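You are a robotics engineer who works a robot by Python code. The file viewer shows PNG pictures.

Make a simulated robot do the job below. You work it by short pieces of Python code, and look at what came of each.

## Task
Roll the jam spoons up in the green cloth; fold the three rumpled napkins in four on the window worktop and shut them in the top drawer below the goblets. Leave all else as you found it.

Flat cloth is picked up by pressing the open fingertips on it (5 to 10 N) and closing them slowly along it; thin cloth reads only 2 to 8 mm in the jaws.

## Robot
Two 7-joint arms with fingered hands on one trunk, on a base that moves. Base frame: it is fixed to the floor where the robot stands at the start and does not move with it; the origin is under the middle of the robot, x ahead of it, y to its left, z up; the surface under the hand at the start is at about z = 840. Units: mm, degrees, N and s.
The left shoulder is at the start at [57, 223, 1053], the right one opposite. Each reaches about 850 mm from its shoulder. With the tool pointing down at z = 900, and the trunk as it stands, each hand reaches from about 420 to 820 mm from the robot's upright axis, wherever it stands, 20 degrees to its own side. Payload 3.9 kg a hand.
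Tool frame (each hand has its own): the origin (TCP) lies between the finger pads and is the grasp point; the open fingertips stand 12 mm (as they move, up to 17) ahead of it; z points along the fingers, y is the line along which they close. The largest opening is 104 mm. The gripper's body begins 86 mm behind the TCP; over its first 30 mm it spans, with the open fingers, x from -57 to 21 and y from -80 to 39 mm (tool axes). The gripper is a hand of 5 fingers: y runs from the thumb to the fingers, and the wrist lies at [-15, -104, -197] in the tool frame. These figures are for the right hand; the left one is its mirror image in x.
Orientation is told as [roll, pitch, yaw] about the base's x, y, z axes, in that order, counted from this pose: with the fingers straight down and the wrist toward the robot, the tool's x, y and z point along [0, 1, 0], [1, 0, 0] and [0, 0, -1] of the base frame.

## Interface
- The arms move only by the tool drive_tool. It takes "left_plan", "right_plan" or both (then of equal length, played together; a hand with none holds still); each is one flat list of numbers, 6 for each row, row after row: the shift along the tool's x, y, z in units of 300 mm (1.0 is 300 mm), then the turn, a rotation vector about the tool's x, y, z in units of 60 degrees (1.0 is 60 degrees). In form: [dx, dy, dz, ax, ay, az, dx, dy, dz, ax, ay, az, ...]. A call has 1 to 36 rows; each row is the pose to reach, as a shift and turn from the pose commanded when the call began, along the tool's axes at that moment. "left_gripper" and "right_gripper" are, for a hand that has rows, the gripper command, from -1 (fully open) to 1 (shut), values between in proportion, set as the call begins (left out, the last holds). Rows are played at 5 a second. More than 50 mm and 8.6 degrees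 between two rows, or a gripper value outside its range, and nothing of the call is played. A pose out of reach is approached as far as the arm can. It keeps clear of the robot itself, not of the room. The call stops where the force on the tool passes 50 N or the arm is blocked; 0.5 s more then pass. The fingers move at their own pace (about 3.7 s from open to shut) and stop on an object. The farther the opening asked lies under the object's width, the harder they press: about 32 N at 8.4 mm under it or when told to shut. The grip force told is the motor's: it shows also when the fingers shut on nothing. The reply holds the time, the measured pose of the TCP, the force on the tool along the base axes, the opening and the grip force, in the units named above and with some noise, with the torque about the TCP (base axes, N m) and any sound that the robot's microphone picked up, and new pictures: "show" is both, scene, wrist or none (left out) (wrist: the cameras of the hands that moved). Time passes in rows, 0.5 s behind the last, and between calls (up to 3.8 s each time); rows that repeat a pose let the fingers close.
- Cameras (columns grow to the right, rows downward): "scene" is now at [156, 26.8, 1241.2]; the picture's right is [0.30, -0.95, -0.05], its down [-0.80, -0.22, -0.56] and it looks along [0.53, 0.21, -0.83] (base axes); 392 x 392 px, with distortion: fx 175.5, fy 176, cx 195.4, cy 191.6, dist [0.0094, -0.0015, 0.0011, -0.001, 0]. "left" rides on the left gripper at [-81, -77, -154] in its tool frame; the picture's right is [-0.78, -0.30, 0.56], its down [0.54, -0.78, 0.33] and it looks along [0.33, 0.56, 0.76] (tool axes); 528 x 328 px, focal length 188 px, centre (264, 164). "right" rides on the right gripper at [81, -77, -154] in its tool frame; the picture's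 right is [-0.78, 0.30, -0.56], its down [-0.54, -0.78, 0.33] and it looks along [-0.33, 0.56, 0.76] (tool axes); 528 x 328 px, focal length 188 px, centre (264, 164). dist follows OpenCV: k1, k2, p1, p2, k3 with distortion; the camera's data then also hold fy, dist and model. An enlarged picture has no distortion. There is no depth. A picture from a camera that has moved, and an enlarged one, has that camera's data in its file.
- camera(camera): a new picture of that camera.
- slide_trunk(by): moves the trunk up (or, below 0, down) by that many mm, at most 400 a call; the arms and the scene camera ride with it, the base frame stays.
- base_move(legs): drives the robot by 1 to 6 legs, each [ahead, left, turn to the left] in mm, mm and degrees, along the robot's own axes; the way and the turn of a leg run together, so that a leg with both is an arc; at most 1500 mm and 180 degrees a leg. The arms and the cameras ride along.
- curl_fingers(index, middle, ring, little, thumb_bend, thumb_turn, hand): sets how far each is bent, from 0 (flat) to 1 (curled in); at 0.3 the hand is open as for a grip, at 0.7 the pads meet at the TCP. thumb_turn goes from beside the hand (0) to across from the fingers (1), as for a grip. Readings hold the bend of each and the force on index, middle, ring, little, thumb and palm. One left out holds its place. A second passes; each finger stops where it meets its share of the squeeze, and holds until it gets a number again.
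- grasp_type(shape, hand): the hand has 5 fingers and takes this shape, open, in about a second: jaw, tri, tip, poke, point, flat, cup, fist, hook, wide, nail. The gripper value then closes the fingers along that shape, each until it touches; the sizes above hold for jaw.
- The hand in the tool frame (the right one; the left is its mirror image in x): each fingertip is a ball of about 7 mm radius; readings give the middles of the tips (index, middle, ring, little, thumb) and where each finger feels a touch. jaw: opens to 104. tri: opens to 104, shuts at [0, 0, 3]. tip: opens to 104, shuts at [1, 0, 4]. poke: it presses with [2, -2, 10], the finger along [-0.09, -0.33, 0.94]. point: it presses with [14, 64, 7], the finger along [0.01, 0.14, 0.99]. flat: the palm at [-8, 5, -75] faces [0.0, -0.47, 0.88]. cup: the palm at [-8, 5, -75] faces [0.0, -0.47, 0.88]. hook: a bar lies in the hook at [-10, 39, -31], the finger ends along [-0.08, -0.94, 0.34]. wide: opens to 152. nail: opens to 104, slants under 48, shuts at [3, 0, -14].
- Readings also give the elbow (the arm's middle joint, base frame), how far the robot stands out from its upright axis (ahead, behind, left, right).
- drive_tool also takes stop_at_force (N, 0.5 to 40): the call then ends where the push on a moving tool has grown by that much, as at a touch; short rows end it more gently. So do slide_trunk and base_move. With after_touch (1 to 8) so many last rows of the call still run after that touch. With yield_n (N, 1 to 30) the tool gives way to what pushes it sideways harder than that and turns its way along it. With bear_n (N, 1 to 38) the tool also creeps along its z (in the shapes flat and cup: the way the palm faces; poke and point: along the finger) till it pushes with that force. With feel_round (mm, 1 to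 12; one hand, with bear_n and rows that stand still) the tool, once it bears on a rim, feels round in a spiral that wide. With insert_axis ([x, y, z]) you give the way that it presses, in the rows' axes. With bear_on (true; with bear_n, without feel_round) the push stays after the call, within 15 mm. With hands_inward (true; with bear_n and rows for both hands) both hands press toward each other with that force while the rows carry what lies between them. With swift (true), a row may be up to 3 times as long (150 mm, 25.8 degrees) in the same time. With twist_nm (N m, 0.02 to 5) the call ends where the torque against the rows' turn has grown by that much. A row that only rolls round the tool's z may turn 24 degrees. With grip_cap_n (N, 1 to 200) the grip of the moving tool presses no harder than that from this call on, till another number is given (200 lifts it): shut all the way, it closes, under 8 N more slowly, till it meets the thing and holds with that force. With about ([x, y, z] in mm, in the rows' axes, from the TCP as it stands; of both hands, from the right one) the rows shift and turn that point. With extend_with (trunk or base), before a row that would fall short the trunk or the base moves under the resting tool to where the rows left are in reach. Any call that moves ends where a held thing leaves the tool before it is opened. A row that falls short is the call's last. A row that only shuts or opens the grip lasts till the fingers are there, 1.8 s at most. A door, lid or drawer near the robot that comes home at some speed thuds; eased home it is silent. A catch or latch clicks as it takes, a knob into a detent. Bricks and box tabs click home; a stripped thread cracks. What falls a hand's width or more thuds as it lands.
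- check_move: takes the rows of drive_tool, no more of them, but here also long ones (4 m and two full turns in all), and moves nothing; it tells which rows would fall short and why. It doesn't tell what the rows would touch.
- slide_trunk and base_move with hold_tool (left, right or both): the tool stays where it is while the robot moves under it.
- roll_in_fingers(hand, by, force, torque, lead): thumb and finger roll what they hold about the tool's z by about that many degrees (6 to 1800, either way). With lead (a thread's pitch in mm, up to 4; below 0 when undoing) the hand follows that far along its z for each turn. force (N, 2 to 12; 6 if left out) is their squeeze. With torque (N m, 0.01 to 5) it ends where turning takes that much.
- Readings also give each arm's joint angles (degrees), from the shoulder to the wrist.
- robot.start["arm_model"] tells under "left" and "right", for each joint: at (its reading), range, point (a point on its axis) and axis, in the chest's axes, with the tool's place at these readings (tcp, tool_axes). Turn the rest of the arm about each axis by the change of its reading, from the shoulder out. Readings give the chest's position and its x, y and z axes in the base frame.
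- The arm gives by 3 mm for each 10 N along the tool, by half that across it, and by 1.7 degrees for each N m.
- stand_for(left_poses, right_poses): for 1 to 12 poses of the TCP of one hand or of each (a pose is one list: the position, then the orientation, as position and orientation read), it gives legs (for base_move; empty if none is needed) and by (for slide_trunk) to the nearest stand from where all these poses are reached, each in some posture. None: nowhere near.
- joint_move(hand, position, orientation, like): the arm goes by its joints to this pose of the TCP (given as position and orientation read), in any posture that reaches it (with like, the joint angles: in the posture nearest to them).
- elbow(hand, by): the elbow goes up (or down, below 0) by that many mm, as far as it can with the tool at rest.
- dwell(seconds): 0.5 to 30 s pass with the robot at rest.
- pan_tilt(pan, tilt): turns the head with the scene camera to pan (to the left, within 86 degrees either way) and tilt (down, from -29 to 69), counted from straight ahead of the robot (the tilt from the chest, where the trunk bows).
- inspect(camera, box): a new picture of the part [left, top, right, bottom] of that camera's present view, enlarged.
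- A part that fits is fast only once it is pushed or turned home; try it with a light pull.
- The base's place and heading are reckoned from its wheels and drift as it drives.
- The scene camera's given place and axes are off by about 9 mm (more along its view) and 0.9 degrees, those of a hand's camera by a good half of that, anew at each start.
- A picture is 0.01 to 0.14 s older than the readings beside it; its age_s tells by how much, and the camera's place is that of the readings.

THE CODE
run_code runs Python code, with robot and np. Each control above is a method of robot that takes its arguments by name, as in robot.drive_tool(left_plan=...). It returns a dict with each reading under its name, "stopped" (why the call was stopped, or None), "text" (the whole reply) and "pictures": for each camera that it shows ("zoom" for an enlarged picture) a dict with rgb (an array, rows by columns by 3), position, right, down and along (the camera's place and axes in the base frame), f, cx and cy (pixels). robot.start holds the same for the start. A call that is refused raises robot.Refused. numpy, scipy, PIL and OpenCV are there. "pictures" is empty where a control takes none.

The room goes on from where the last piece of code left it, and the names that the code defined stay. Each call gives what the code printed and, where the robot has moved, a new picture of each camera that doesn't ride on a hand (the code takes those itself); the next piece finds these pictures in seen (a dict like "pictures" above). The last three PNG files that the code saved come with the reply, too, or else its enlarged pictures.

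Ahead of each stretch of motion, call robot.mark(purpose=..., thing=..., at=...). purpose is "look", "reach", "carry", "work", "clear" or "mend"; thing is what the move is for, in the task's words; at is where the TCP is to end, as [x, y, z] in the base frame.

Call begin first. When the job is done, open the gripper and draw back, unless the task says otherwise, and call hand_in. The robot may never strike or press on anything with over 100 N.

Request:
begin()

```text
The code runs in /workdir/runs/start0.
t: 0.0
left_position: [515.9, 203.4, 954.3]
left_orientation: [-0.1, 0.1, 0.0]
left_wrist_force: [0.0, 0.0, 0.0]
left_wrist_torque: [0.0, 0.0, 0.0]
left_width: 103.7
left_finger_force: 0.1
left_shape: jaw
left_bend: [0.3, 0.3, 0.3, 0.3, 0.3, 0.97]
left_finger forces: [0.0, 0.1, 0.0, 0.0, 0.0, 0.0]
left_fingertips: [[-5.8, 58.2, 3.0], [10.9, 59.5, 4.9], [28.1, 60.3, 0.2], [42.9, 56.7, -18.9], [0.3, -59.6, 2.3]]
left_joint angles: [88.6, 49.1, -56.7, 116.3, 61.1, -97.2, 56.4]
left_elbow: [282.0, 460.0, 1021.0]
right_position: [409.3, -152.2, 1027.6]
right_orientation: [0.0, 0.1, 0.0]
right_wrist_force: [0.0, 0.0, 0.0]
right_wrist_torque: [0.0, 0.0, 0.0]
right_width: 103.7
right_finger_force: 0.0
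right_shape: jaw
right_bend: [0.3, 0.3, 0.3, 0.3, 0.3, 0.97]
right_finger forces: [0.0, 0.0, 0.0, 0.0, 0.0, 0.1]
right_fingertips: [[6.6, 58.7, 3.1], [-10.7, 59.1, 4.4], [-28.2, 58.7, 0.2], [-43.4, 56.5, -18.6], [-0.5, -59.6, 2.2]]
right_joint angles: [117.3, 48.0, -70.5, 129.4, 83.3, -101.9, 78.5]
right_elbow: [277.0, -454.0, 1131.0]
trunk travel left (down, up): [-177.0, 214.0]
robot x, y, heading: [-1.7, 4.3, 0.0]
stands out: [590.0, 420.0, 540.0, 520.0]
chest position: [19.3, 0.2, 1058.9]
chest axes: [[0.9862, 0.0, -0.1653], [0.0, 1.0, -0.0002], [0.1653, 0.0002, 0.9862]]
head pan, tilt: [17.4, 46.6]
at 0 s; pictures: scene
```

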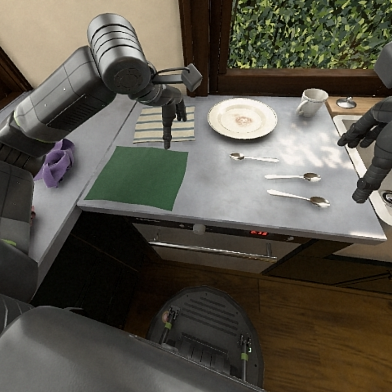

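```python
from PIL import Image
import json
print(robot.start.keys())
print({k:v for k,v in robot.start['pictures']['scene'].items() if k!='rgb'})
print(robot.start['arm_model'])
def save(p,name,scale=1):
    im=Image.fromarray(p['rgb'])
    if scale!=1: im=im.resize((int(im.width*scale),int(im.height*scale)),Image.LANCZOS)
    im.save(name)
r=robot.camera(camera='left'); L=r['pictures']['left']; save(L,'l.png',2)
r=robot.camera(camera='right'); R=r['pictures']['right']; save(R,'r.png',2)
r=robot.inspect(camera='scene',box=[0,0,392,392]); Z=r['pictures']['zoom']; save(Z,'z.png')
print(Z['rgb'].shape,{k:v for k,v in Z.items() if k!='rgb'})
print(r['text'])
```

```text
dict_keys(['stopped', 'text', 't', 'left_position', 'left_orientation', 'left_wrist_force', 'left_wrist_torque', 'left_width', 'left_finger_force', 'left_shape', 'left_bend', 'left_finger forces', 'left_fingertips', 'left_joint angles', 'left_elbow', 'right_position', 'right_orientation', 'right_wrist_force', 'right_wrist_torque', 'right_width', 'right_finger_force', 'right_shape', 'right_bend', 'right_finger forces', 'right_fingertips', 'right_joint angles', 'right_elbow', 'trunk travel left (down, up)', 'robot x, y, heading', 'stands out', 'chest position', 'chest axes', 'head pan, tilt', 'pictures', 'arm_model'])
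{'position': array([ 156. ,   26.8, 1241.2]), 'right': array([ 0.2955, -0.9541, -0.0494]), 'down': array([-0.7976, -0.218 , -0.5624]), 'along': array([ 0.5258,  0.2056, -0.8254]), 'f': 175.5, 'cx': 195.4, 'cy': 191.6, 'fy': 176.0, 'dist': array([ 0.0094, -0.0015,  0.0011, -0.001 ,  0.    ]), 'model': 'radial', 'age_s': 0.05}
{'left': {'at': [88.58, 49.05, -56.69, 116.33, 61.12, -97.23, 56.38], 'range': [[-66.0, 170.0], [-23.0, 147.0], [-147.0, 147.0], [2.0, 144.0], [-164.0, 164.0], [-115.0, 115.0], [-172.0, 172.0]], 'point': [[38.1, 153.4, 0.4], [38.1, 222.9, 0.4], [102.5, 297.1, -1.0], [265.6, 459.4, 6.2], [310.7, 388.1, 57.7], [369.6, 218.3, 157.5], [409.5, 218.2, 119.6]], 'axis': [[0.0, -1.0, -0.0002], [0.0231, -0.0002, 0.9997], [-0.6552, -0.7553, 0.015], [0.3953, -0.3597, -0.8452], [-0.2863, 0.826, -0.4855], [-0.5733, -0.5537, -0.6039], [-0.7255, 0.0007, 0.6882]], 'slides': [False, False, False, False, False, False, False], 'tcp': [505.2, 203.1, -19.8], 'tool_axes': [[0.0004, 1.0, -0.0005], [0.9862, -0.0004, 0.1653], [0.1653, -0.0006, -0.9862]]}, 'right': {'at': [117.34, 48.0, -70.48, 129.44, 83.32, -101.9, 78.53], 'range': [[-66.0, 170.0], [-23.0, 147.0], [-147.0, 147.0], [2.0, 144.0], [-164.0, 164.0], [-115.0, 115.0], [-172.0, 172.0]], 'point': [[38.1, -153.7, 0.4], [38.1, -223.2, 0.4], [96.4, -296.3, 30.7], [242.0, -454.1, 113.7], [255.5, -364.8, 153.7], [252.2, -167.5, 211.8], [292.1, -167.5, 174.0]], 'axis': [[0.0, -1.0, -0.0002], [0.4608, 0.0002, -0.8875], [0.5938, -0.7432, 0.3082], [-0.6548, -0.2238, 0.722], [-0.0161, 0.9591, 0.2827], [0.6744, -0.1983, 0.7113], [0.7257, -0.0001, -0.688]], 'slides': [False, False, False, False, False, False, False], 'tcp': [387.9, -152.6, 34.6], 'tool_axes': [[-0.0003, 1.0, -0.0005], [0.9862, 0.0004, 0.1655], [0.1655, -0.0004,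 -0.9862]]}}
(392, 392, 3) {'position': array([ 156. ,   26.8, 1241.2]), 'right': array([ 0.2955, -0.9541, -0.0494]), 'down': array([-0.7976, -0.218 , -0.5624]), 'along': array([ 0.5258,  0.2056, -0.8254]), 'f': 177.1, 'cx': 194.7, 'cy': 192.3, 'age_s': 0.05}
1.01 times; it has an f, cx and cy of its own
at 0 s; pictures: l.png, r.png, z.png
```

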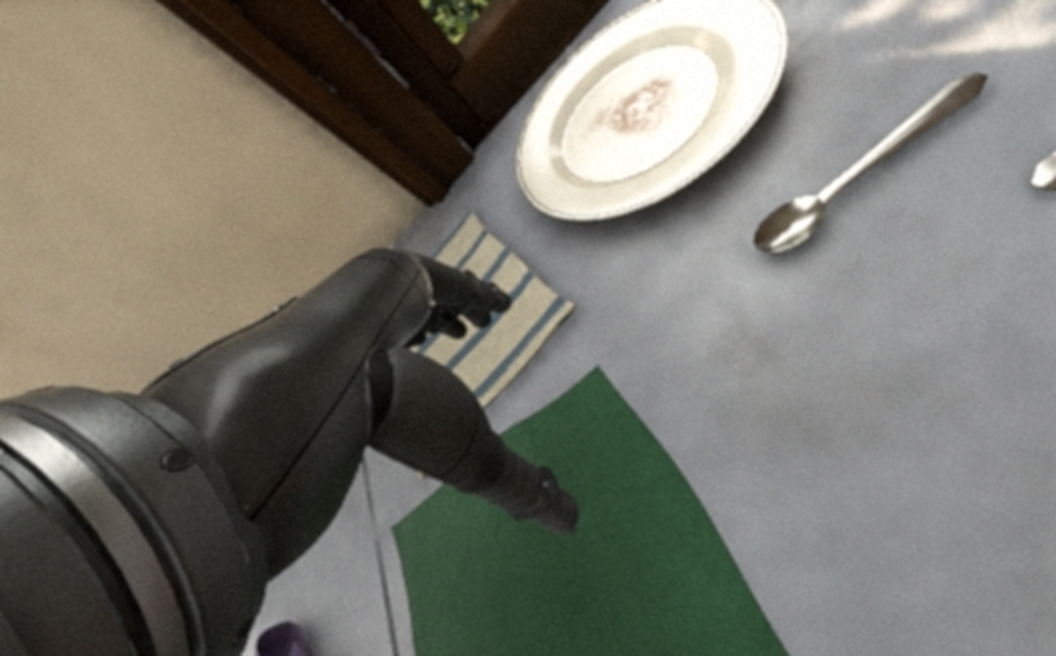

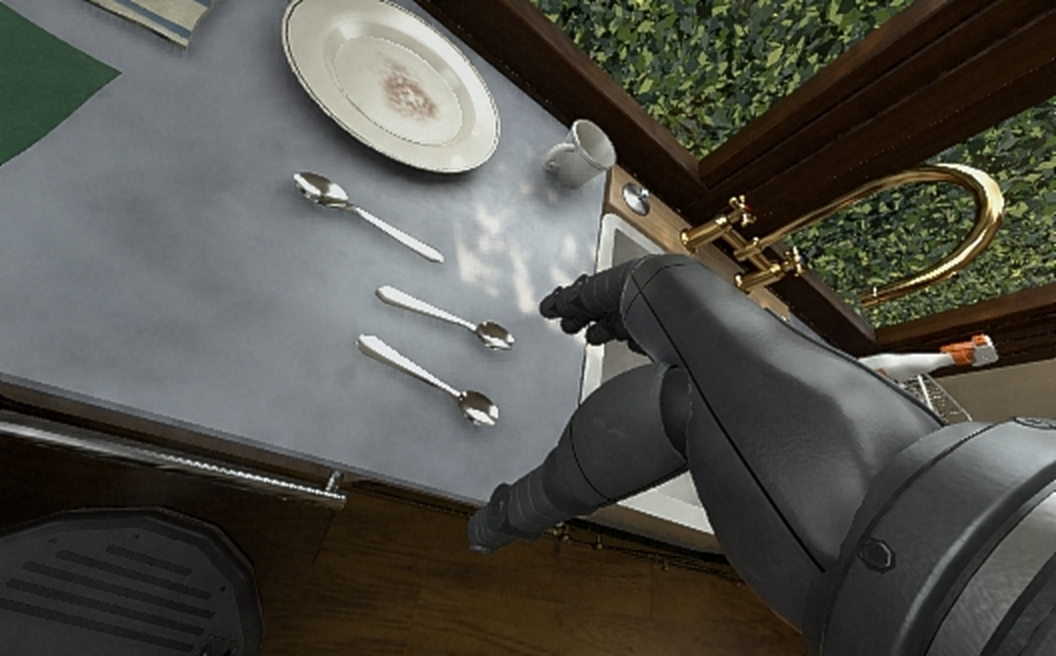

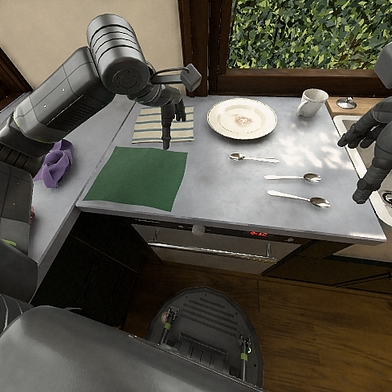

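```python
def zoom(box,name,cam='scene',scale=2):
    r=robot.inspect(camera=cam,box=box); Z=r['pictures']['zoom']; save(Z,name,scale); return Z
Z1=zoom([210,100,370,260],'a.png')
Z2=zoom([60,80,220,240],'b.png')
Z3=zoom([0,110,120,230],'c.png')
print(Z1['rgb'].shape)
```

```text
(392, 392, 3)
at 0 s; pictures: a.png, b.png, c.png
```

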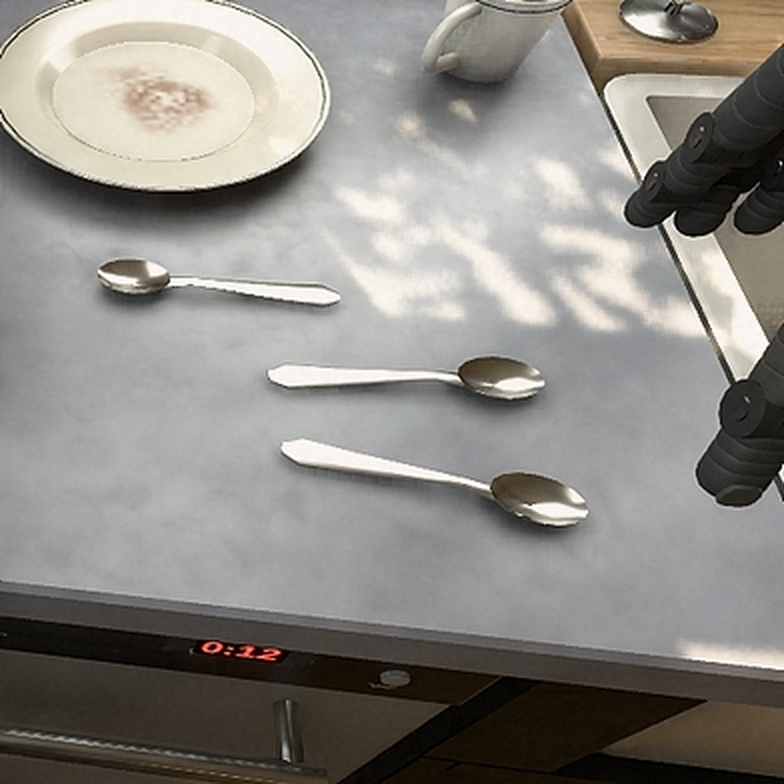

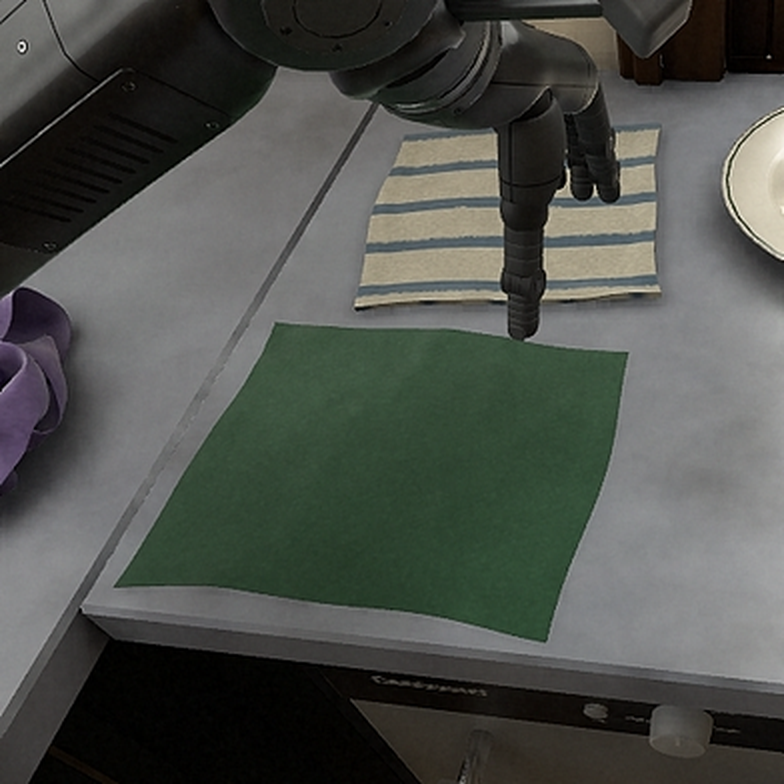

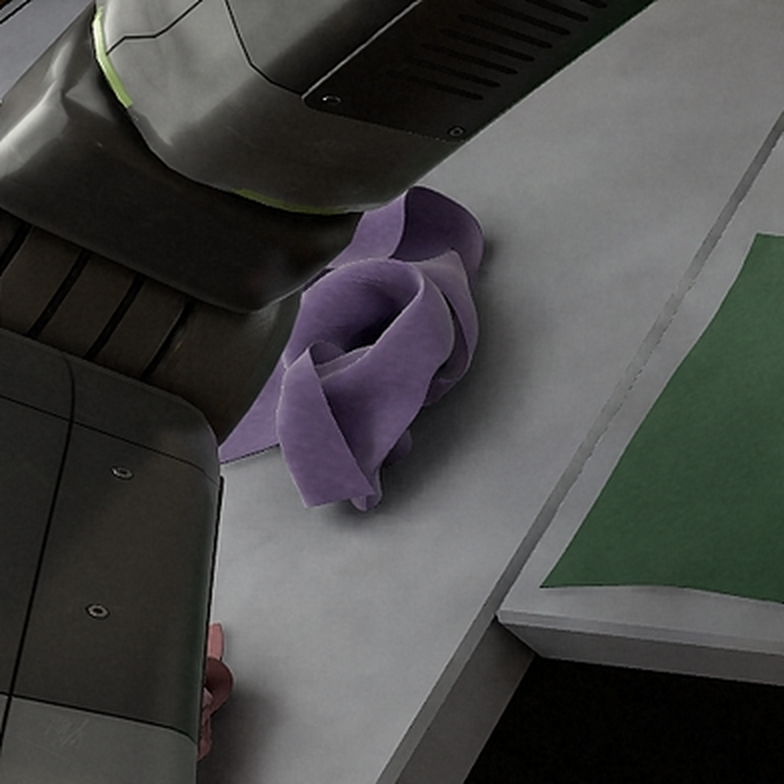

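```python
S0=robot.start['pictures']['scene']
robot.mark(purpose='look',thing='napkins, goblets and drawer',at=[516,203,954])
r=robot.pan_tilt(pan=80,tilt=25); S1=r['pictures']['scene']; save(S1,'a.png',2.5)
print({k:v for k,v in S1.items() if k!='rgb'})
```

```text
{'position': array([  96.4,  102.3, 1288.5]), 'right': array([ 0.9711, -0.1746, -0.1627]), 'down': array([-0.2225, -0.4165, -0.8815]), 'along': array([ 0.0862,  0.8922, -0.4434]), 'f': 175.5, 'cx': 195.4, 'cy': 191.6, 'fy': 176.0, 'dist': array([ 0.0094, -0.0015,  0.0011, -0.001 ,  0.    ]), 'model': 'radial', 'age_s': 0.047}
at 2 s; pictures: scene, a.png
```

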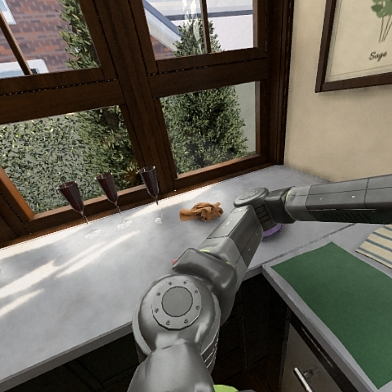

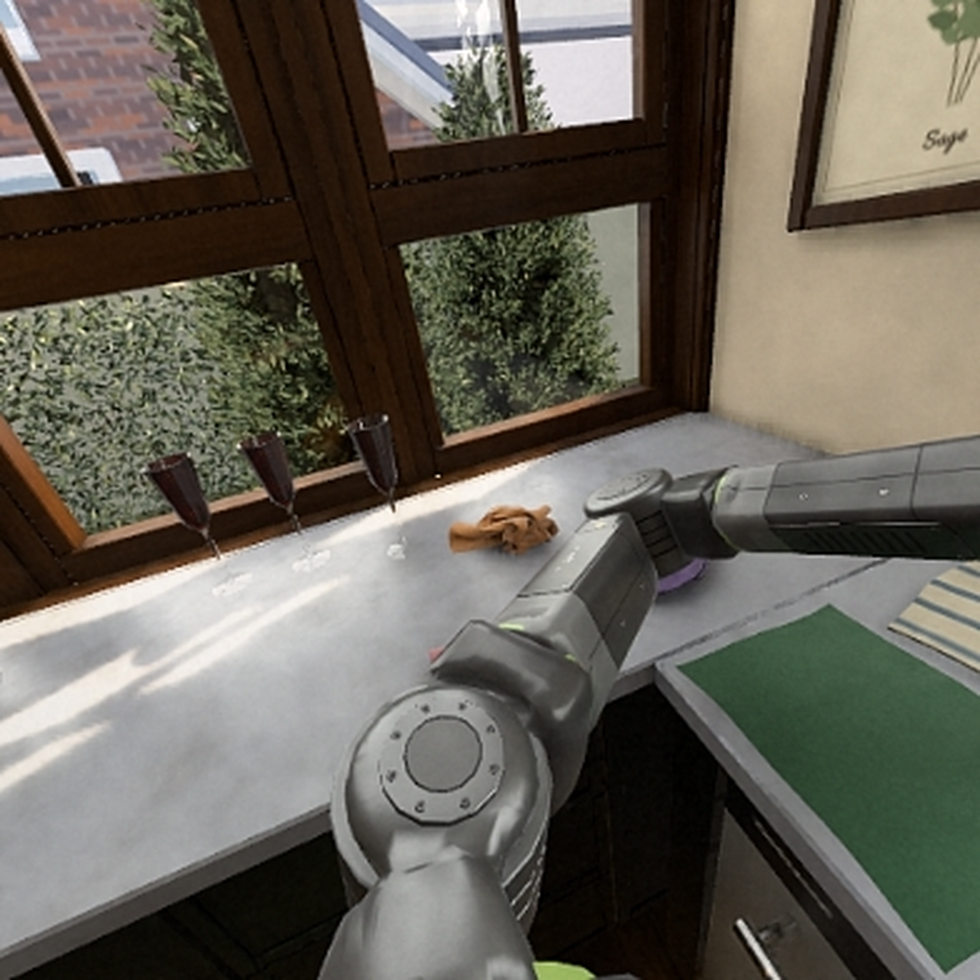

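```python
def zoomg(box,name,cam='scene',scale=2,gamma=1):
    r=robot.inspect(camera=cam,box=box); Z=r['pictures']['zoom']
    a=(255*(Z['rgb']/255.)**gamma).astype(np.uint8)
    im=Image.fromarray(a); im=im.resize((int(im.width*scale),int(im.height*scale)),Image.LANCZOS); im.save(name); return Z
Z4=zoomg([140,160,300,320],'a.png')
Z5=zoomg([0,260,132,392],'b.png',gamma=0.45)
Z6=zoomg([190,250,332,392],'c.png',gamma=0.45)
```

```text
at 2 s; pictures: a.png, b.png, c.png
```

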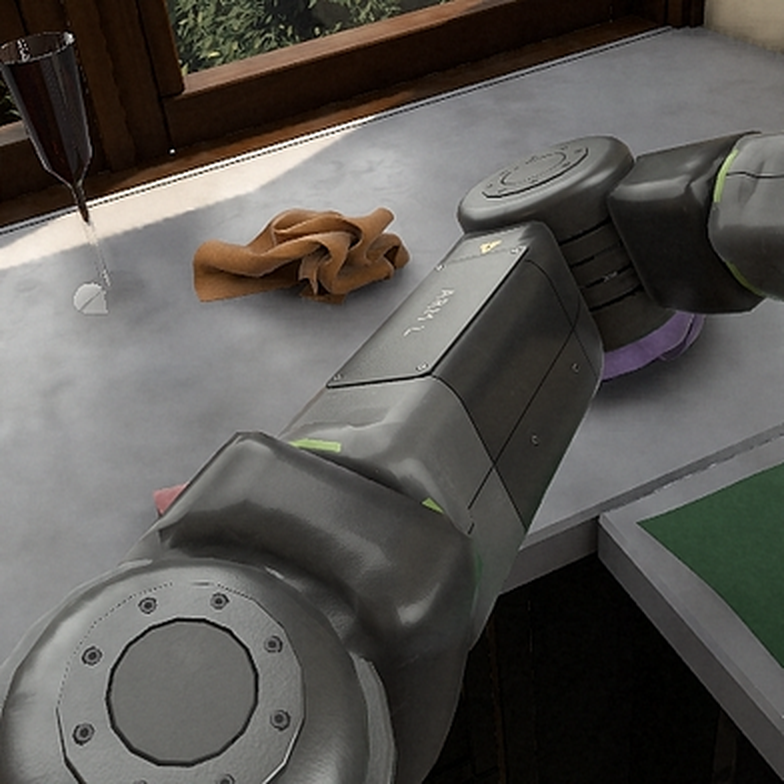

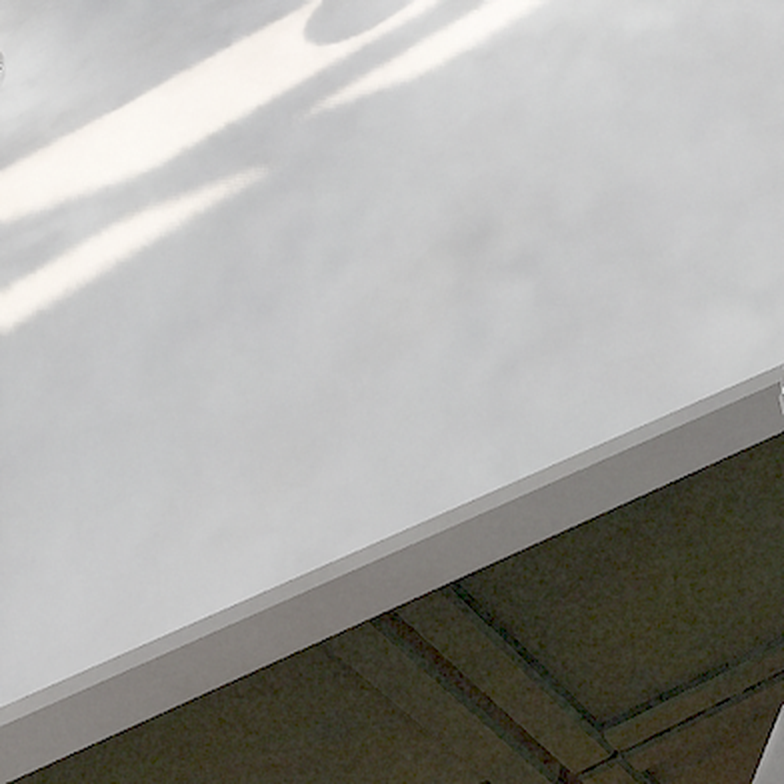

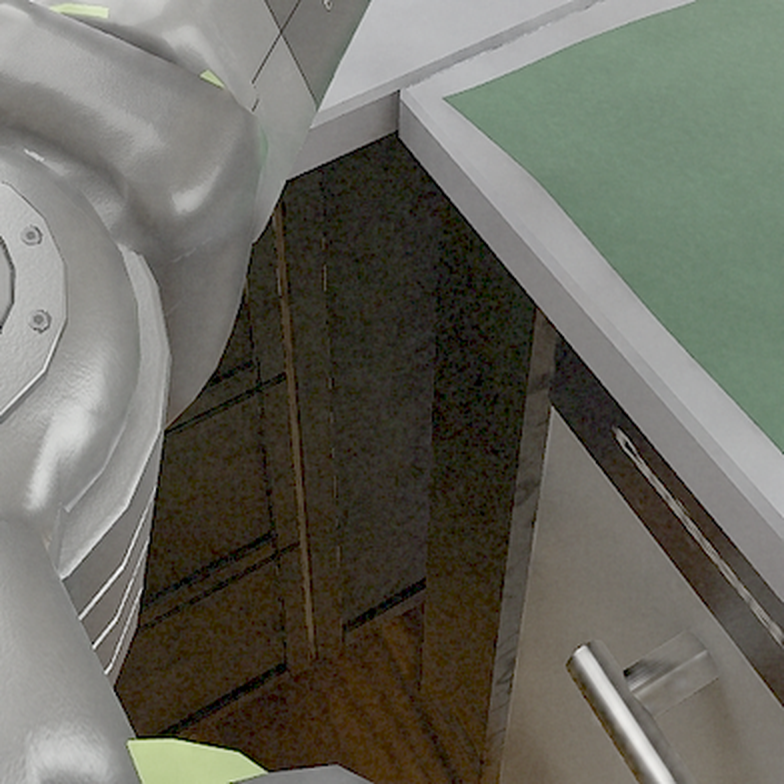

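```python
import cv2
from scipy.spatial.transform import Rotation as Rot
from PIL import ImageDraw
np.set_printoptions(precision=1,suppress=True,linewidth=160)
def proj(p,P):
    P=np.asarray(P,float); d=P-p['position']
    z=d@p['along']; x=d@p['right']/z; y=d@p['down']/z
    if 'dist' in p and p.get('dist') is not None:
        k1,k2,p1,p2,k3=p['dist']; r2=x*x+y*y; k=1+k1*r2+k2*r2*r2+k3*r2**3
        x,y=x*k+2*p1*x*y+p2*(r2+2*x*x), y*k+p1*(r2+2*y*y)+2*p2*x*y
    u=p['cx']+p['f']*x; v=p['cy']+p.get('fy',p['f'])*y
    u=np.where(z>0,u,-1e4); v=np.where(z>0,v,-1e4)
    return np.stack([u,v],-1)
def ray(p,u,v):
    x=(u-p['cx'])/p['f']; y=(v-p['cy'])/p.get('fy',p['f'])
    if 'dist' in p and p.get('dist') is not None:
        K=np.eye(3); q=cv2.undistortPoints(np.array([[[x,y]]],float),K,np.array(p['dist'],float)); x,y=q[0,0]
    d=p['along']+x*p['right']+y*p['down']; return d/np.linalg.norm(d)
def onz(p,u,v,z=840):
    d=ray(p,u,v); return p['position']+d*(z-p['position'][2])/d[2]
def tri(obs):
    A=np.zeros((3,3)); b=np.zeros(3)
    for p,u,v in obs:
        d=ray(p,u,v); M=np.eye(3)-np.outer(d,d); A+=M; b+=M@p['position']
    X=np.linalg.solve(A,b)
    return X,[float(np.linalg.norm(np.cross(X-p['position'],ray(p,u,v)))) for p,u,v in obs]
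def top(p,xr,yr,name=None,z=840,s=2,grid=50,gamma=1):
    # up = +x, left = +y
    xs=np.arange(xr[1],xr[0],-1/s); ys=np.arange(yr[1],yr[0],-1/s)
    X,Y=np.meshgrid(xs,ys,indexing='ij'); P=np.stack([X,Y,np.full_like(X,z)],-1)
    uv=proj(p,P).astype(np.float32)
    a=cv2.remap(np.ascontiguousarray(p['rgb']),uv[...,0],uv[...,1],cv2.INTER_CUBIC)
    if name:
        im=Image.fromarray((255*(a/255.)**gamma).astype(np.uint8)); d=ImageDraw.Draw(im,'RGBA')
        for x in range(int(np.ceil(xr[0]/grid)*grid),int(xr[1]),grid):
            d.line([(0,(xr[1]-x)*s),(im.width,(xr[1]-x)*s)],fill=(255,255,0,70)); d.text((2,(xr[1]-x)*s),str(x),fill=(255,0,0,255))
        for y in range(int(np.ceil(yr[0]/grid)*grid),int(yr[1]),grid):
            d.line([((yr[1]-y)*s,0),((yr[1]-y)*s,im.height)],fill=(255,255,0,70)); d.text(((yr[1]-y)*s+2,2),str(y),fill=(255,0,0,255))
        im.save(name)
    return a
top(S0,(250,900),(-300,700),'a.png',s=1.2)
top(S1,(-500,900),(200,1200),'b.png',s=0.8,grid=100)
top(R,(250,900),(-300,500),'c.png',s=1.3)
```

```text
at 2 s; pictures: a.png, b.png, c.png
```

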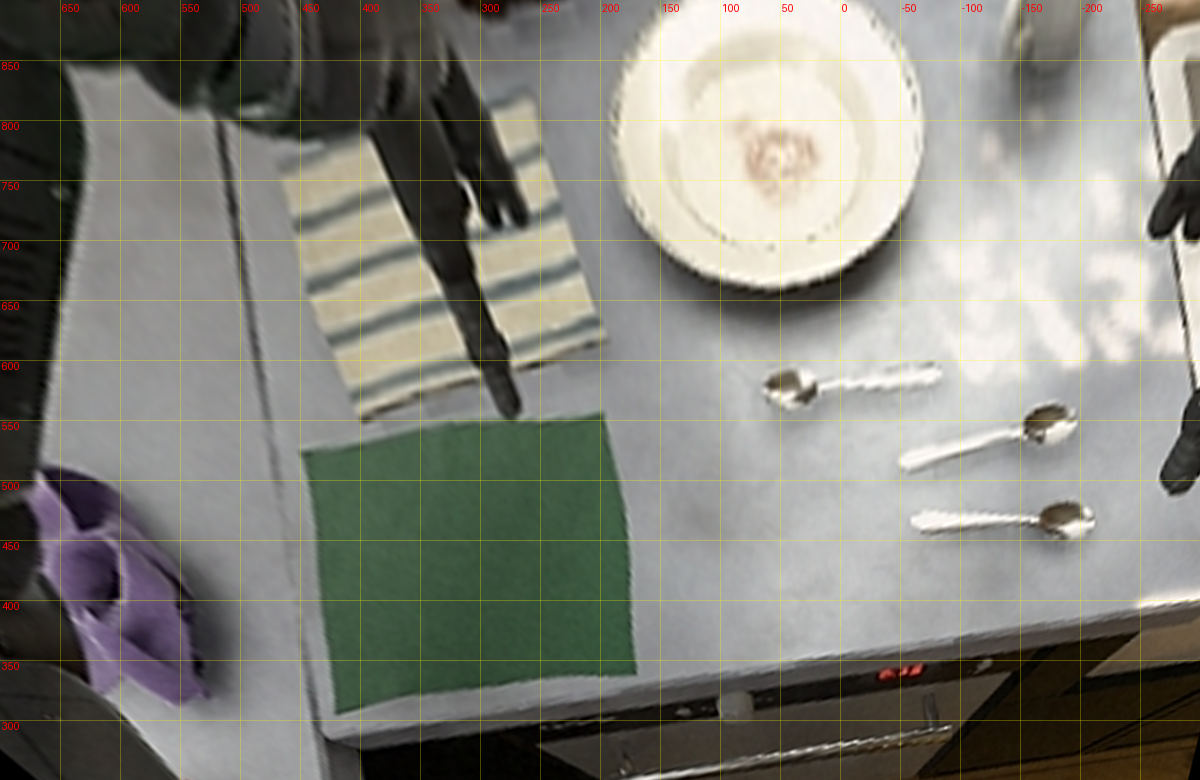

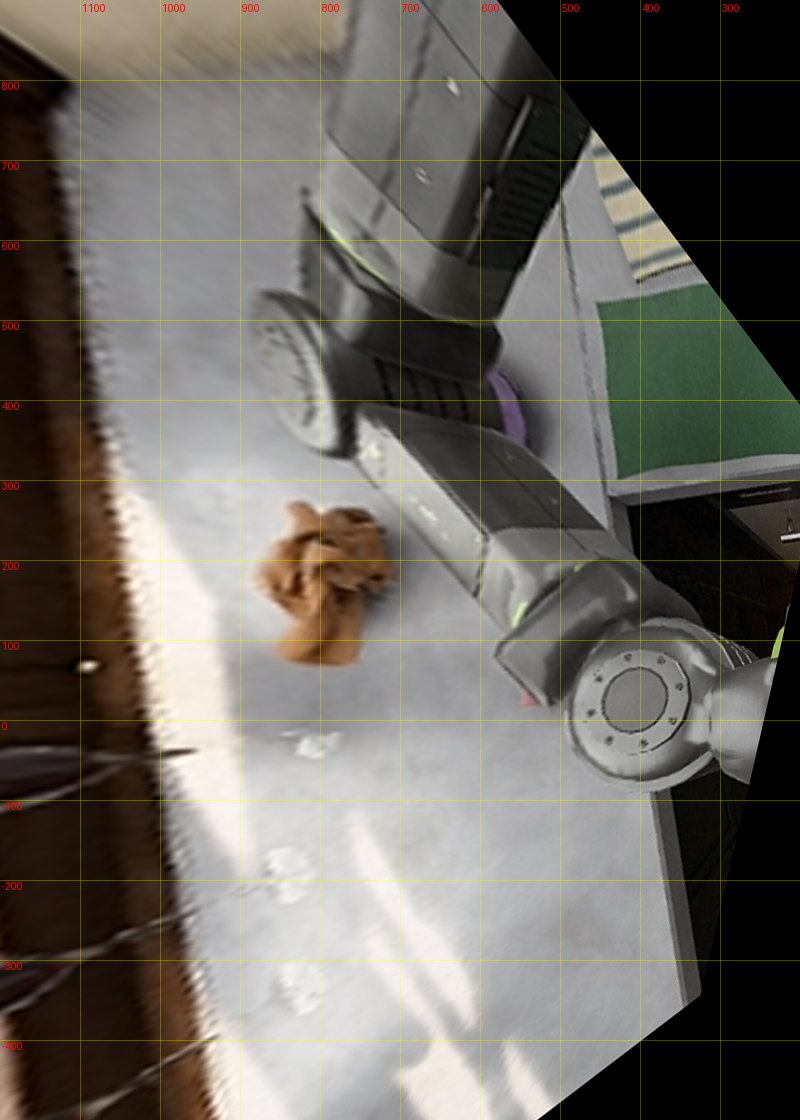

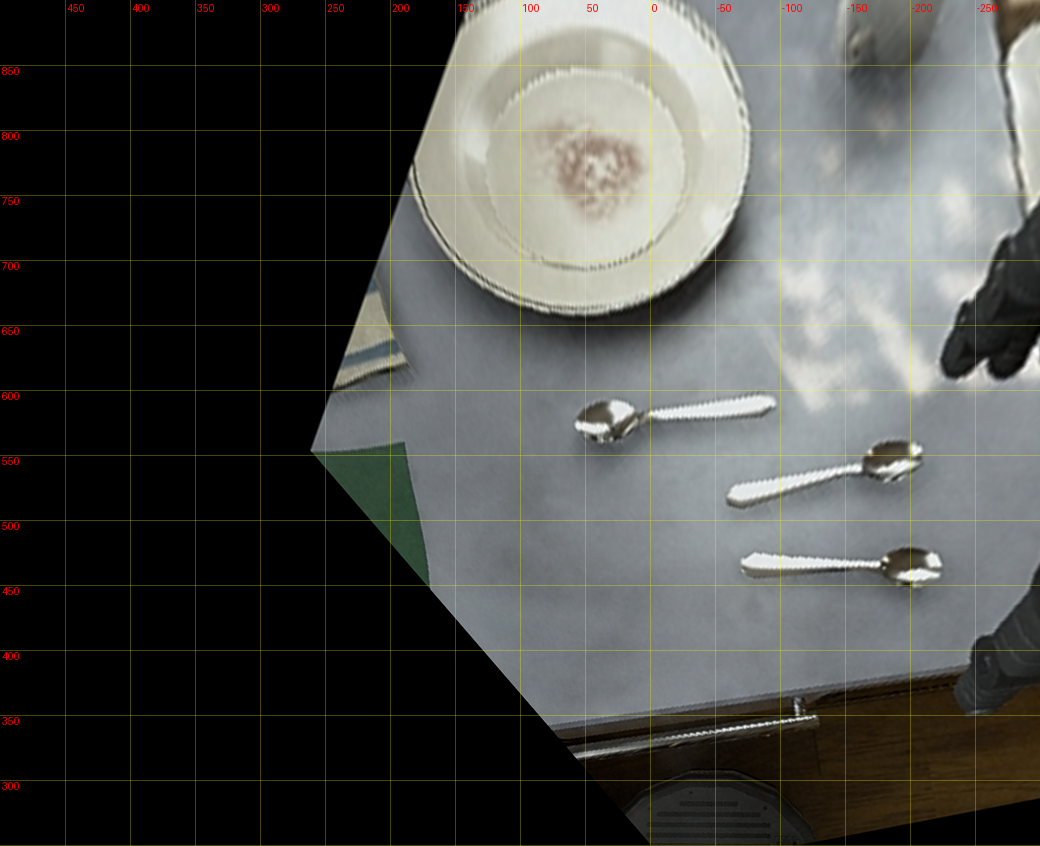

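```python
from scipy.optimize import least_squares
from scipy.spatial.transform import Slerp
R0=np.array([[0,1,0],[1,0,0],[0,0,-1.]]).T
def RM(o): return Rot.from_euler('xyz',o,degrees=True).as_matrix()@R0
def OR(M): return Rot.from_matrix(M@R0.T).as_euler('xyz',degrees=True)
def Rz(a): return Rot.from_euler('z',a,degrees=True).as_matrix()
AM=robot.start['arm_model']
def fk(h,q):
    m=AM[h]; M=np.eye(3); t=np.zeros(3); pts=[]
    for i in range(7):
        p=np.array(m['point'][i]); a=np.array(m['axis'][i]); a=a/np.linalg.norm(a)
        pts.append(M@p+t)
        Ri=Rot.from_rotvec(a*np.radians(q[i]-m['at'][i])).as_matrix()
        t=M@(p-Ri@p)+t; M=M@Ri
    return M@np.array(m['tcp'])+t, M@np.array(m['tool_axes']).T, pts
ST=dict(r); 
def upd(r):
    for k,v in r.items():
        if k not in('pictures',): ST[k]=v
    return r
upd(robot.start)
def ik(h,P,M,cp,cM,q0=None,w=0.01):
    rg=np.array(AM[h]['range']); q0=np.array(AM[h]['at'] if q0 is None else q0,float)
    q0=np.clip(q0,rg[:,0]+2.1,rg[:,1]-2.1)
    Pc=cM.T@(np.array(P)-cp); Mc=cM.T@M; mid=rg.mean(1); half=(rg[:,1]-rg[:,0])/2
    def f(q):
        p,m,_=fk(h,q)
        return np.r_[p-Pc,200*Rot.from_matrix(m@Mc.T).as_rotvec(),w*100*((q-mid)/half)**3]
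    s=least_squares(f,q0,bounds=(rg[:,0]+2,rg[:,1]-2),max_nfev=60)
    e=np.linalg.norm(s.fun[:6]); pts=fk(h,s.x)[2]
    return s.x,e,cM@pts[3]+cp
cp0=np.array(ST['chest position']); cM0=np.array(ST['chest axes']).T
for h in('left','right'):
    p,m,pts=fk(h,ST[h+'_joint angles']); print(cM0@p+cp0,OR(cM0@m),cM0@pts[3]+cp0, np.linalg.norm(pts[3]-pts[1]),np.linalg.norm(pts[5]-pts[3]))
for (bx,by,hd,dz) in [(0,0,0,0),(0,0,0,120),(-100,0,10,120),(-60,0,35,120)]:
    cp=Rz(hd)@cp0+[bx,by,dz]; cM=Rz(hd)@cM0
    for h in('left','right'):
        print((bx,by,hd,dz),h); q=None
        for pit in(-40,-20,0,30,60,80):
            q,e,el=ik(h,[430,310,865],RM([0,pit,7.5]),cp,cM,q); print('   ',pit,q,round(e,1),el)
for z in (150,250,300):
    print(z,[onz(S0,u,v,z) for u,v in[(205,286),(148,330),(262,360)]])
```

```text
[514.5 203.7 956. ] [-0.1 -0.   0.1] [ 282.1  459.8 1021.1] 328.2105111964521 303.04603659546234
[ 407.8 -152.5 1028.7] [-0.  0.  0.] [ 276.8 -453.9 1131. ] 328.2177770683317 303.0960419814849
(0, 0, 0, 0) left
    -40 [ 120.    89.6 -145.   142.   -27.2  -59.4  108.8] 31.2 [  75.7  550.6 1042.6]
    -20 [ 127.1   86.5 -127.2  142.    29.6  -62.6   79.7] 15.4 [  94.4  549.1 1059.1]
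    0 [ 82.7  80.1 -69.9 134.4  57.7 -77.   63.8] 0.0 [ 130.3  542.7 1038.1]
    30 [105.7  67.1 -91.3 110.   88.5 -89.   50.4] 0.0 [ 201.8  517.2 1068.6]
    60 [ 110.2   51.6 -106.7   81.8  111.5 -101.5   36.8] 0.0 [ 272.8  467.8 1088.5]
    80 [ 107.3   39.8 -117.    61.4  124.8 -113.    26.6] 0.0 [ 318.6  419.3 1080.1]
(0, 0, 0, 0) right
    -40 [ 67.9 -21.  -90.   88.4 -18.3 -91.9  83.7] 43.8 [311.6 -87.  896.9]
    -20 [ 88.8 -21.  -90.   85.7  22.5 -89.7  93.8] 44.9 [350.5 -87.  997.9]
    0 [100.1 -21.  -90.   76.6  53.  -80.7  91.7] 44.7 [ 355.6  -87.  1056.6]
    30 [103.6 -21.  -90.   60.3  86.2 -76.3  76.2] 60.2 [ 354.9  -87.  1074.7]
    60 [100.1 -21.  -90.   46.4 109.8 -82.   65.4] 93.2 [ 355.6  -87.  1056.6]
    80 [ 95.9 -21.  -90.   38.9 122.5 -88.2  63.8] 118.6 [ 355.1  -87.  1034.9]
(0, 0, 0, 120) left
    -40 [ 11.7  73.9 -51.9 133.  -43.1 -65.  106.4] 0.0 [  73.5  533.4 1067.4]
    -20 [ 11.3  73.9 -34.1 136.3  -1.7 -61.6  81.7] 0.0 [  76.9  534.8 1072.1]
    0 [ 43.   74.8 -52.3 130.1  35.  -67.8  67.3] 0.0 [ 123.   535.2 1095.7]
    30 [ 81.7  65.9 -83.7 108.3  74.6 -78.4  50.9] 0.0 [ 202.1  514.1 1128.9]
    60 [ 91.5  49.8 -99.4  77.5 101.5 -92.8  34.3] 0.0 [ 280.7  460.8 1138.7]
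    80 [  89.2   36.  -106.9   51.3  113.8 -107.1   21.5] 0.0 [ 327.6  400.4 1118.1]
(0, 0, 0, 120) right
    -40 [ 47.2 -21.  -90.   74.7 -38.7 -79.8  85.9] 35.5 [240. -87. 937.]
    -20 [ 62.4 -21.  -90.   77.6  -3.9 -84.   86.7] 39.7 [295.3 -87.  993. ]
    0 [ 76.3 -21.  -90.   72.8  29.4 -79.6  87.5] 44.2 [ 331.6  -87.  1055.6]
    30 [ 85.3 -21.  -90.   58.8  68.1 -72.9  75.4] 61.8 [ 346.6  -87.  1100.3]
    60 [ 85.6 -21.  -90.   45.3  95.5 -76.1  63.1] 97.4 [ 347.   -87.  1101.5]
    80 [ 83.4 -21.  -90.   37.6 109.5 -81.6  59.7] 126.3 [ 344.1  -87.  1090.7]
(-100, 0, 10, 120) left
    -40 [ 38.8  50.7 -58.  112.2 -26.  -50.   85.1] 0.0 [ -9.2 489.1 986. ]
    -20 [ 44.9  47.5 -50.5 111.5  11.3 -59.6  57.4] 0.0 [ 20.5 482.3 990.7]
    0 [ 68.8  47.5 -68.8 101.6  41.2 -67.5  52.8] 0.0 [  80.4  490.9 1059.7]
    30 [ 88.8  34.7 -87.5  71.6  78.8 -78.2  35.2] 0.0 [ 159.6  445.2 1122.4]
    60 [  89.3    3.5  -92.2    7.3   91.9 -100.1    1.5] 12.2 [ 235.3  286.  1114.6]
    80 [  88.2    3.4  -96.4    7.2   96.1 -108.5    2.2] 62.0 [ 234.   284.8 1106.9]
(-100, 0, 10, 120) right
    -40 [ 63.7 -21.  -89.9  56.6 -23.  -80.5  95.4] 2.3 [209.9 -33.7 998.5]
    -20 [ 75.2 -21.  -90.   56.    8.9 -78.9  89.4] 1.6 [ 239.4  -28.5 1050.3]
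    0 [ 84.1 -21.  -90.   48.4  39.  -73.3  79.5] 10.0 [ 254.9  -25.8 1094.2]
    30 [ 89.4 -21.  -90.   33.3  74.8 -71.3  59.8] 44.5 [ 260.8  -24.7 1120.9]
    60 [ 89.2 -21.  -89.9  21.4  97.9 -78.5  48.8] 96.6 [ 260.7  -24.7 1120. ]
    80 [ 87.6 -21.  -89.8  14.9 109.8 -85.4  47.1] 134.3 [ 259.1  -25.  1111.7]
(-60, 0, 35, 120) left
    -40 [ 45.4  23.9 -62.6 100.1 -17.3 -38.6  61.9] 0.0 [-54.4 418.6 930.3]
    -20 [ 58.6  21.8 -66.2  98.   15.1 -55.6  46.6] 0.0 [ -4.3 439.2 975.9]
    0 [ 77.1  17.5 -78.5  86.   43.9 -64.3  43.5] 0.0 [  55.3  450.5 1055.6]
    30 [ 89.1  -1.5 -86.9  46.9  77.7 -78.9  21.3] 0.0 [ 138.6  376.9 1115.7]
    60 [ 88.8 -21.  -72.1   7.3  66.9 -94.8   1.3] 52.7 [ 177.9  274.  1124. ]
    80 [  88.   -21.   -75.2    7.3   69.7 -103.5    2.1] 103.6 [ 177.2  273.1 1118.8]
(-60, 0, 35, 120) right
    -40 [ 45.2   1.7 -64.5  86.2 -44.6 -95.5  80.8] 0.0 [272.5 -29.2 911.9]
    -20 [ 43.9  -3.1 -48.3  89.1 -31.3 -96.1  66.1] 0.0 [256.  -11.2 911.4]
    0 [  55.7    1.1  -48.3   84.3   -1.1 -103.7   68.9] 0.0 [311.   -1.8 955.9]
    30 [ 73.2   6.3 -56.6  62.8  45.6 -99.5  70.8] 0.1 [ 370.4    5.4 1038.5]
    60 [ 86.8  -8.4 -58.3   7.4  70.6 -96.9  42.6] 8.9 [ 336.4   84.3 1113. ]
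    80 [  84.    -4.9  -53.2    7.3   77.7 -103.    42.9] 47.7 [ 348.7   67.5 1098.3]
150 [array([268.2,  62.5, 150. ]), array([  3.4, 280.5, 150. ]), array([  62.5, -258.9,  150. ])]
250 [array([257.9,  59.2, 250. ]), array([ 17.4, 257.2, 250. ]), array([  71.1, -232.8,  250. ])]
300 [array([252.7,  57.6, 300. ]), array([ 24.4, 245.6, 300. ]), array([  75.4, -219.7,  300. ])]
at 2 s; pictures: none, as the robot has not moved
```

```python
def ikbest(h,P,M,cp,cM):
    best=None
    for q0 in (AM[h]['at'],[50,20,-60,90,20,-70,60]):
        q,e,el=ik(h,P,M,cp,cM,q0)
        rg=np.array(AM[h]['range']); mg=np.min(np.minimum(q-rg[:,0],rg[:,1]-q))
        if best is None or (round(e),-mg)<(round(best[1]),-best[3]): best=(q,e,el,mg)
    return best
tests=[('right',[465,-150,850],[0,0,0]),('right',[582,-10,850],[0,0,6]),('right',[378,295,855],[0,0,7.5]),('right',[345,205,850],[0,0,7.5]),('right',[450,220,900],[0,20,7.5]),
('left',[325,390,850],[0,0,7.5]),('left',[410,305,855],[0,-25,7.5]),('left',[480,315,875],[0,75,7.5]),('left',[465,-150,850],[0,0,0])]
for (bx,by,hd,dz) in [(0,0,9,100),(0,0,20,100),(-30,30,15,100),(-30,30,20,100),(-40,40,25,100),(-30,30,20,40)]:
    cp=Rz(hd)@cp0+[bx,by,dz]; cM=Rz(hd)@cM0
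    print((bx,by,hd,dz),[(round(b[1]),round(b[3])) for b in [ikbest(h,P,RM(o),cp,cM) for h,P,o in tests]])
print(robot.stand_for(right_poses=[P+o for h,P,o in tests if h=='right'],left_poses=[P+o for h,P,o in tests[:-1] if h=='left'])['text'])
# spoon measurements
def zpx(u,v,s=2): return (u+.5)/s-.5,(v+.5)/s-.5
for nm,a,b in [('s1 end',(279,451),(357,341)),('s1 neck',(491,490),(459,396)),('s1 tip',(588,511),(496,420)),('s2 end',(266,375),(376,292)),('s2 neck',(458,376),(475,329)),('s2 tip',(545,381),(513,343)),('s3 end',(341,297),(444,260)),('s3 neck',(171,281),(349,205)),('s3 tip',(97,272),(293,178))]:
    print(nm,tri([(Z1,*zpx(*a)),(R,*zpx(*b))]),onz(Z1,*zpx(*a),845),onz(R,*zpx(*b),845))
```

```text
(0, 0, 9, 100) [(0, 12), (0, 39), (3, 2), (0, 12), (0, 16), (0, 9), (0, 8), (9, 2), (0, 7)]
(0, 0, 20, 100) [(0, 4), (0, 34), (0, 12), (0, 19), (0, 30), (0, 15), (0, 15), (40, 4), (25, 2)]
(-30, 30, 15, 100) [(0, 13), (0, 41), (0, 14), (0, 21), (0, 29), (0, 14), (0, 16), (43, 5), (30, 2)]
(-30, 30, 20, 100) [(0, 9), (0, 38), (0, 19), (0, 21), (0, 33), (0, 18), (0, 20), (57, 5), (50, 2)]
(-40, 40, 25, 100) [(0, 9), (0, 36), (0, 23), (0, 20), (0, 33), (0, 23), (0, 25), (77, 5), (79, 2)]
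(-30, 30, 20, 40) [(0, 6), (0, 36), (0, 18), (0, 24), (0, 32), (0, 15), (0, 14), (53, 2), (51, 2)]
legs: None
by: None
s1 end (array([472. , -66.7, 822.5]), [4.540768954554241, 4.540768954554249]) [457.7 -58.2 845. ] [460.8 -70.6 845. ]
s1 neck (array([ 470.1, -175.2,  831.6]), [4.887075002965143, 4.8870750029652354]) [ 461.3 -164.   845. ] [ 463.1 -175.7  845. ]
s1 tip (array([ 463.3, -217.6,  840.8]), [5.4784266745676575, 5.478426674567483]) [ 460.8 -209.3  845. ] [ 460.4 -221.4  845. ]
s2 end (array([527.4, -55.1, 820.8]), [4.831019308600805, 4.831019308600651]) [509.5 -46.9 845. ] [511.4 -59.9 845. ]
s2 neck (array([ 547. , -160.4,  831.2]), [4.8453464809140385, 4.845346480914081]) [ 536.2 -150.   845. ] [ 536.4 -161.   845. ]
s2 tip (array([ 562.3, -211. ,  825.3]), [4.633288394578074, 4.633288394578101]) [ 544.5 -195.5  845. ] [ 548.1 -207.4  845. ]
s3 end (array([615.9, -96.6, 811.8]), [3.3963471176334195, 3.3963471176332876]) [583.1 -84.9 845. ] [588.1 -96.7 845. ]
s3 neck (array([598.8,  14.3, 816.7]), [1.9668537317224746, 1.9668537317225945]) [571.3  16.3 845. ] [576.5   6.3 845. ]
s3 tip (array([576.6,  61.5, 833.2]), [3.0290351259849717, 3.02903512598502]) [567.7  62.4 845. ] [565.6  54.5 845. ]
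at 2 s; pictures: scene
```

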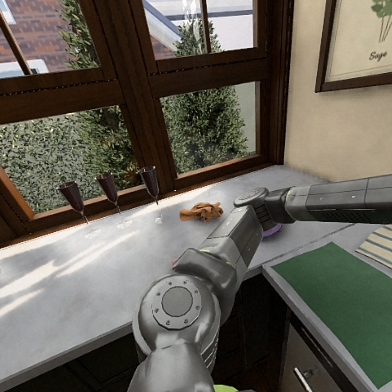

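```python
def brief(r,hands=('left','right')):
    upd(r)
    print('t',r.get('t'),'stopped:',r.get('stopped'))
    for h in hands:
        if h+'_position' in r:
            print(' ',h,r[h+'_position'],r[h+'_orientation'],'F',r[h+'_wrist_force'],'w',r[h+'_width'],'gf',r[h+'_finger_force'],'ff',r.get(h+'_finger forces'))
    known=set(robot.start.keys())
    for line in r['text'].split('\n'):
        k=line.split(':')[0]
        if k not in known: print('  >>',line)
    return r
robot.mark(purpose='reach',thing='jam spoons',at=[465,-150,900])
r=robot.slide_trunk(by=100); brief(r)
r=robot.base_move(legs=[[0,15,12]]); brief(r)
robot.mark(purpose='look',thing='jam spoons and green cloth',at=r['right_position'])
r=robot.pan_tilt(pan=0,tilt=55); upd(r); print(r['text'])
S=r['pictures']['scene']; save(S,'a.png',2.5)
top(S,(250,900),(-300,700),'b.png',s=1.2)
```

```text
t 3.6 stopped: None
  left [517.1, 203.4, 1052.5] [-0.1, 0.4, 0.0] F [-0.5, 0.3, 0.0] w 103.7 gf 0.0 ff [0.0, 0.0, 0.0, 0.0, 0.1, 0.1]
  right [410.0, -152.2, 1126.7] [0.0, 0.2, 0.0] F [-0.1, 0.1, 0.2] w 103.7 gf 0.0 ff [0.1, 0.0, 0.0, 0.0, 0.0, 0.1]
t 5.4 stopped: None
  left [460.9, 322.0, 1053.8] [-0.1, 0.3, 12.1] F [-0.1, 0.1, -0.1] w 103.7 gf 0.1 ff [0.0, 0.1, 0.1, 0.0, 0.0, 0.1]
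  right [431.0, -48.3, 1127.5] [0.0, 0.1, 12.2] F [0.0, 0.2, 0.1] w 103.7 gf 0.1 ff [0.0, 0.1, 0.1, 0.0, 0.0, 0.0]
t: 7.4
left_position: [460.8, 321.9, 1054.0]
left_orientation: [-0.1, 0.3, 12.1]
left_wrist_force: [-0.1, 0.1, -0.1]
left_wrist_torque: [-0.01, -0.03, 0.0]
left_width: 103.7
left_finger_force: 0.1
left_shape: jaw
left_bend: [0.3, 0.3, 0.3, 0.3, 0.3, 0.97]
left_finger forces: [0.0, 0.0, 0.0, 0.0, 0.0, 0.0]
left_fingertips: [[-5.8, 58.2, 3.0], [10.9, 59.5, 4.9], [28.1, 60.3, 0.2], [42.9, 56.7, -18.9], [0.3, -59.6, 2.3]]
left_joint angles: [70.8, 39.6, -42.3, 109.3, 50.7, -103.4, 46.1]
left_elbow: [176.0, 484.0, 1076.0]
right_position: [430.8, -48.4, 1127.6]
right_orientation: [0.0, 0.1, 12.2]
right_wrist_force: [0.2, 0.1, 0.0]
right_wrist_torque: [-0.02, 0.02, 0.0]
right_width: 103.7
right_finger_force: 0.0
right_shape: jaw
right_bend: [0.3, 0.3, 0.3, 0.3, 0.3, 0.97]
right_finger forces: [0.1, 0.0, 0.0, 0.1, 0.0, 0.1]
right_fingertips: [[6.6, 58.7, 3.1], [-10.7, 59.1, 4.4], [-28.2, 58.7, 0.2], [-43.4, 56.5, -18.6], [-0.5, -59.6, 2.2]]
right_joint angles: [93.5, 41.7, -54.5, 124.5, 72.4, -111.7, 70.9]
right_elbow: [362.0, -346.0, 1175.0]
trunk travel left (down, up): [-276.0, 115.0]
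robot x, y, heading: [-0.0, 15.7, 12.1]
stands out: [590.0, 380.0, 500.0, 500.0]
chest position: [-15.1, 11.9, 1161.5]
chest axes: [[0.9765, 0.2096, -0.0506], [-0.2099, 0.9777, -0.0001], [0.0494, 0.0107, 0.9987]]
head pan, tilt: [-0.1, 55.1]
at 7 s; pictures: scene, a.png, b.png
```

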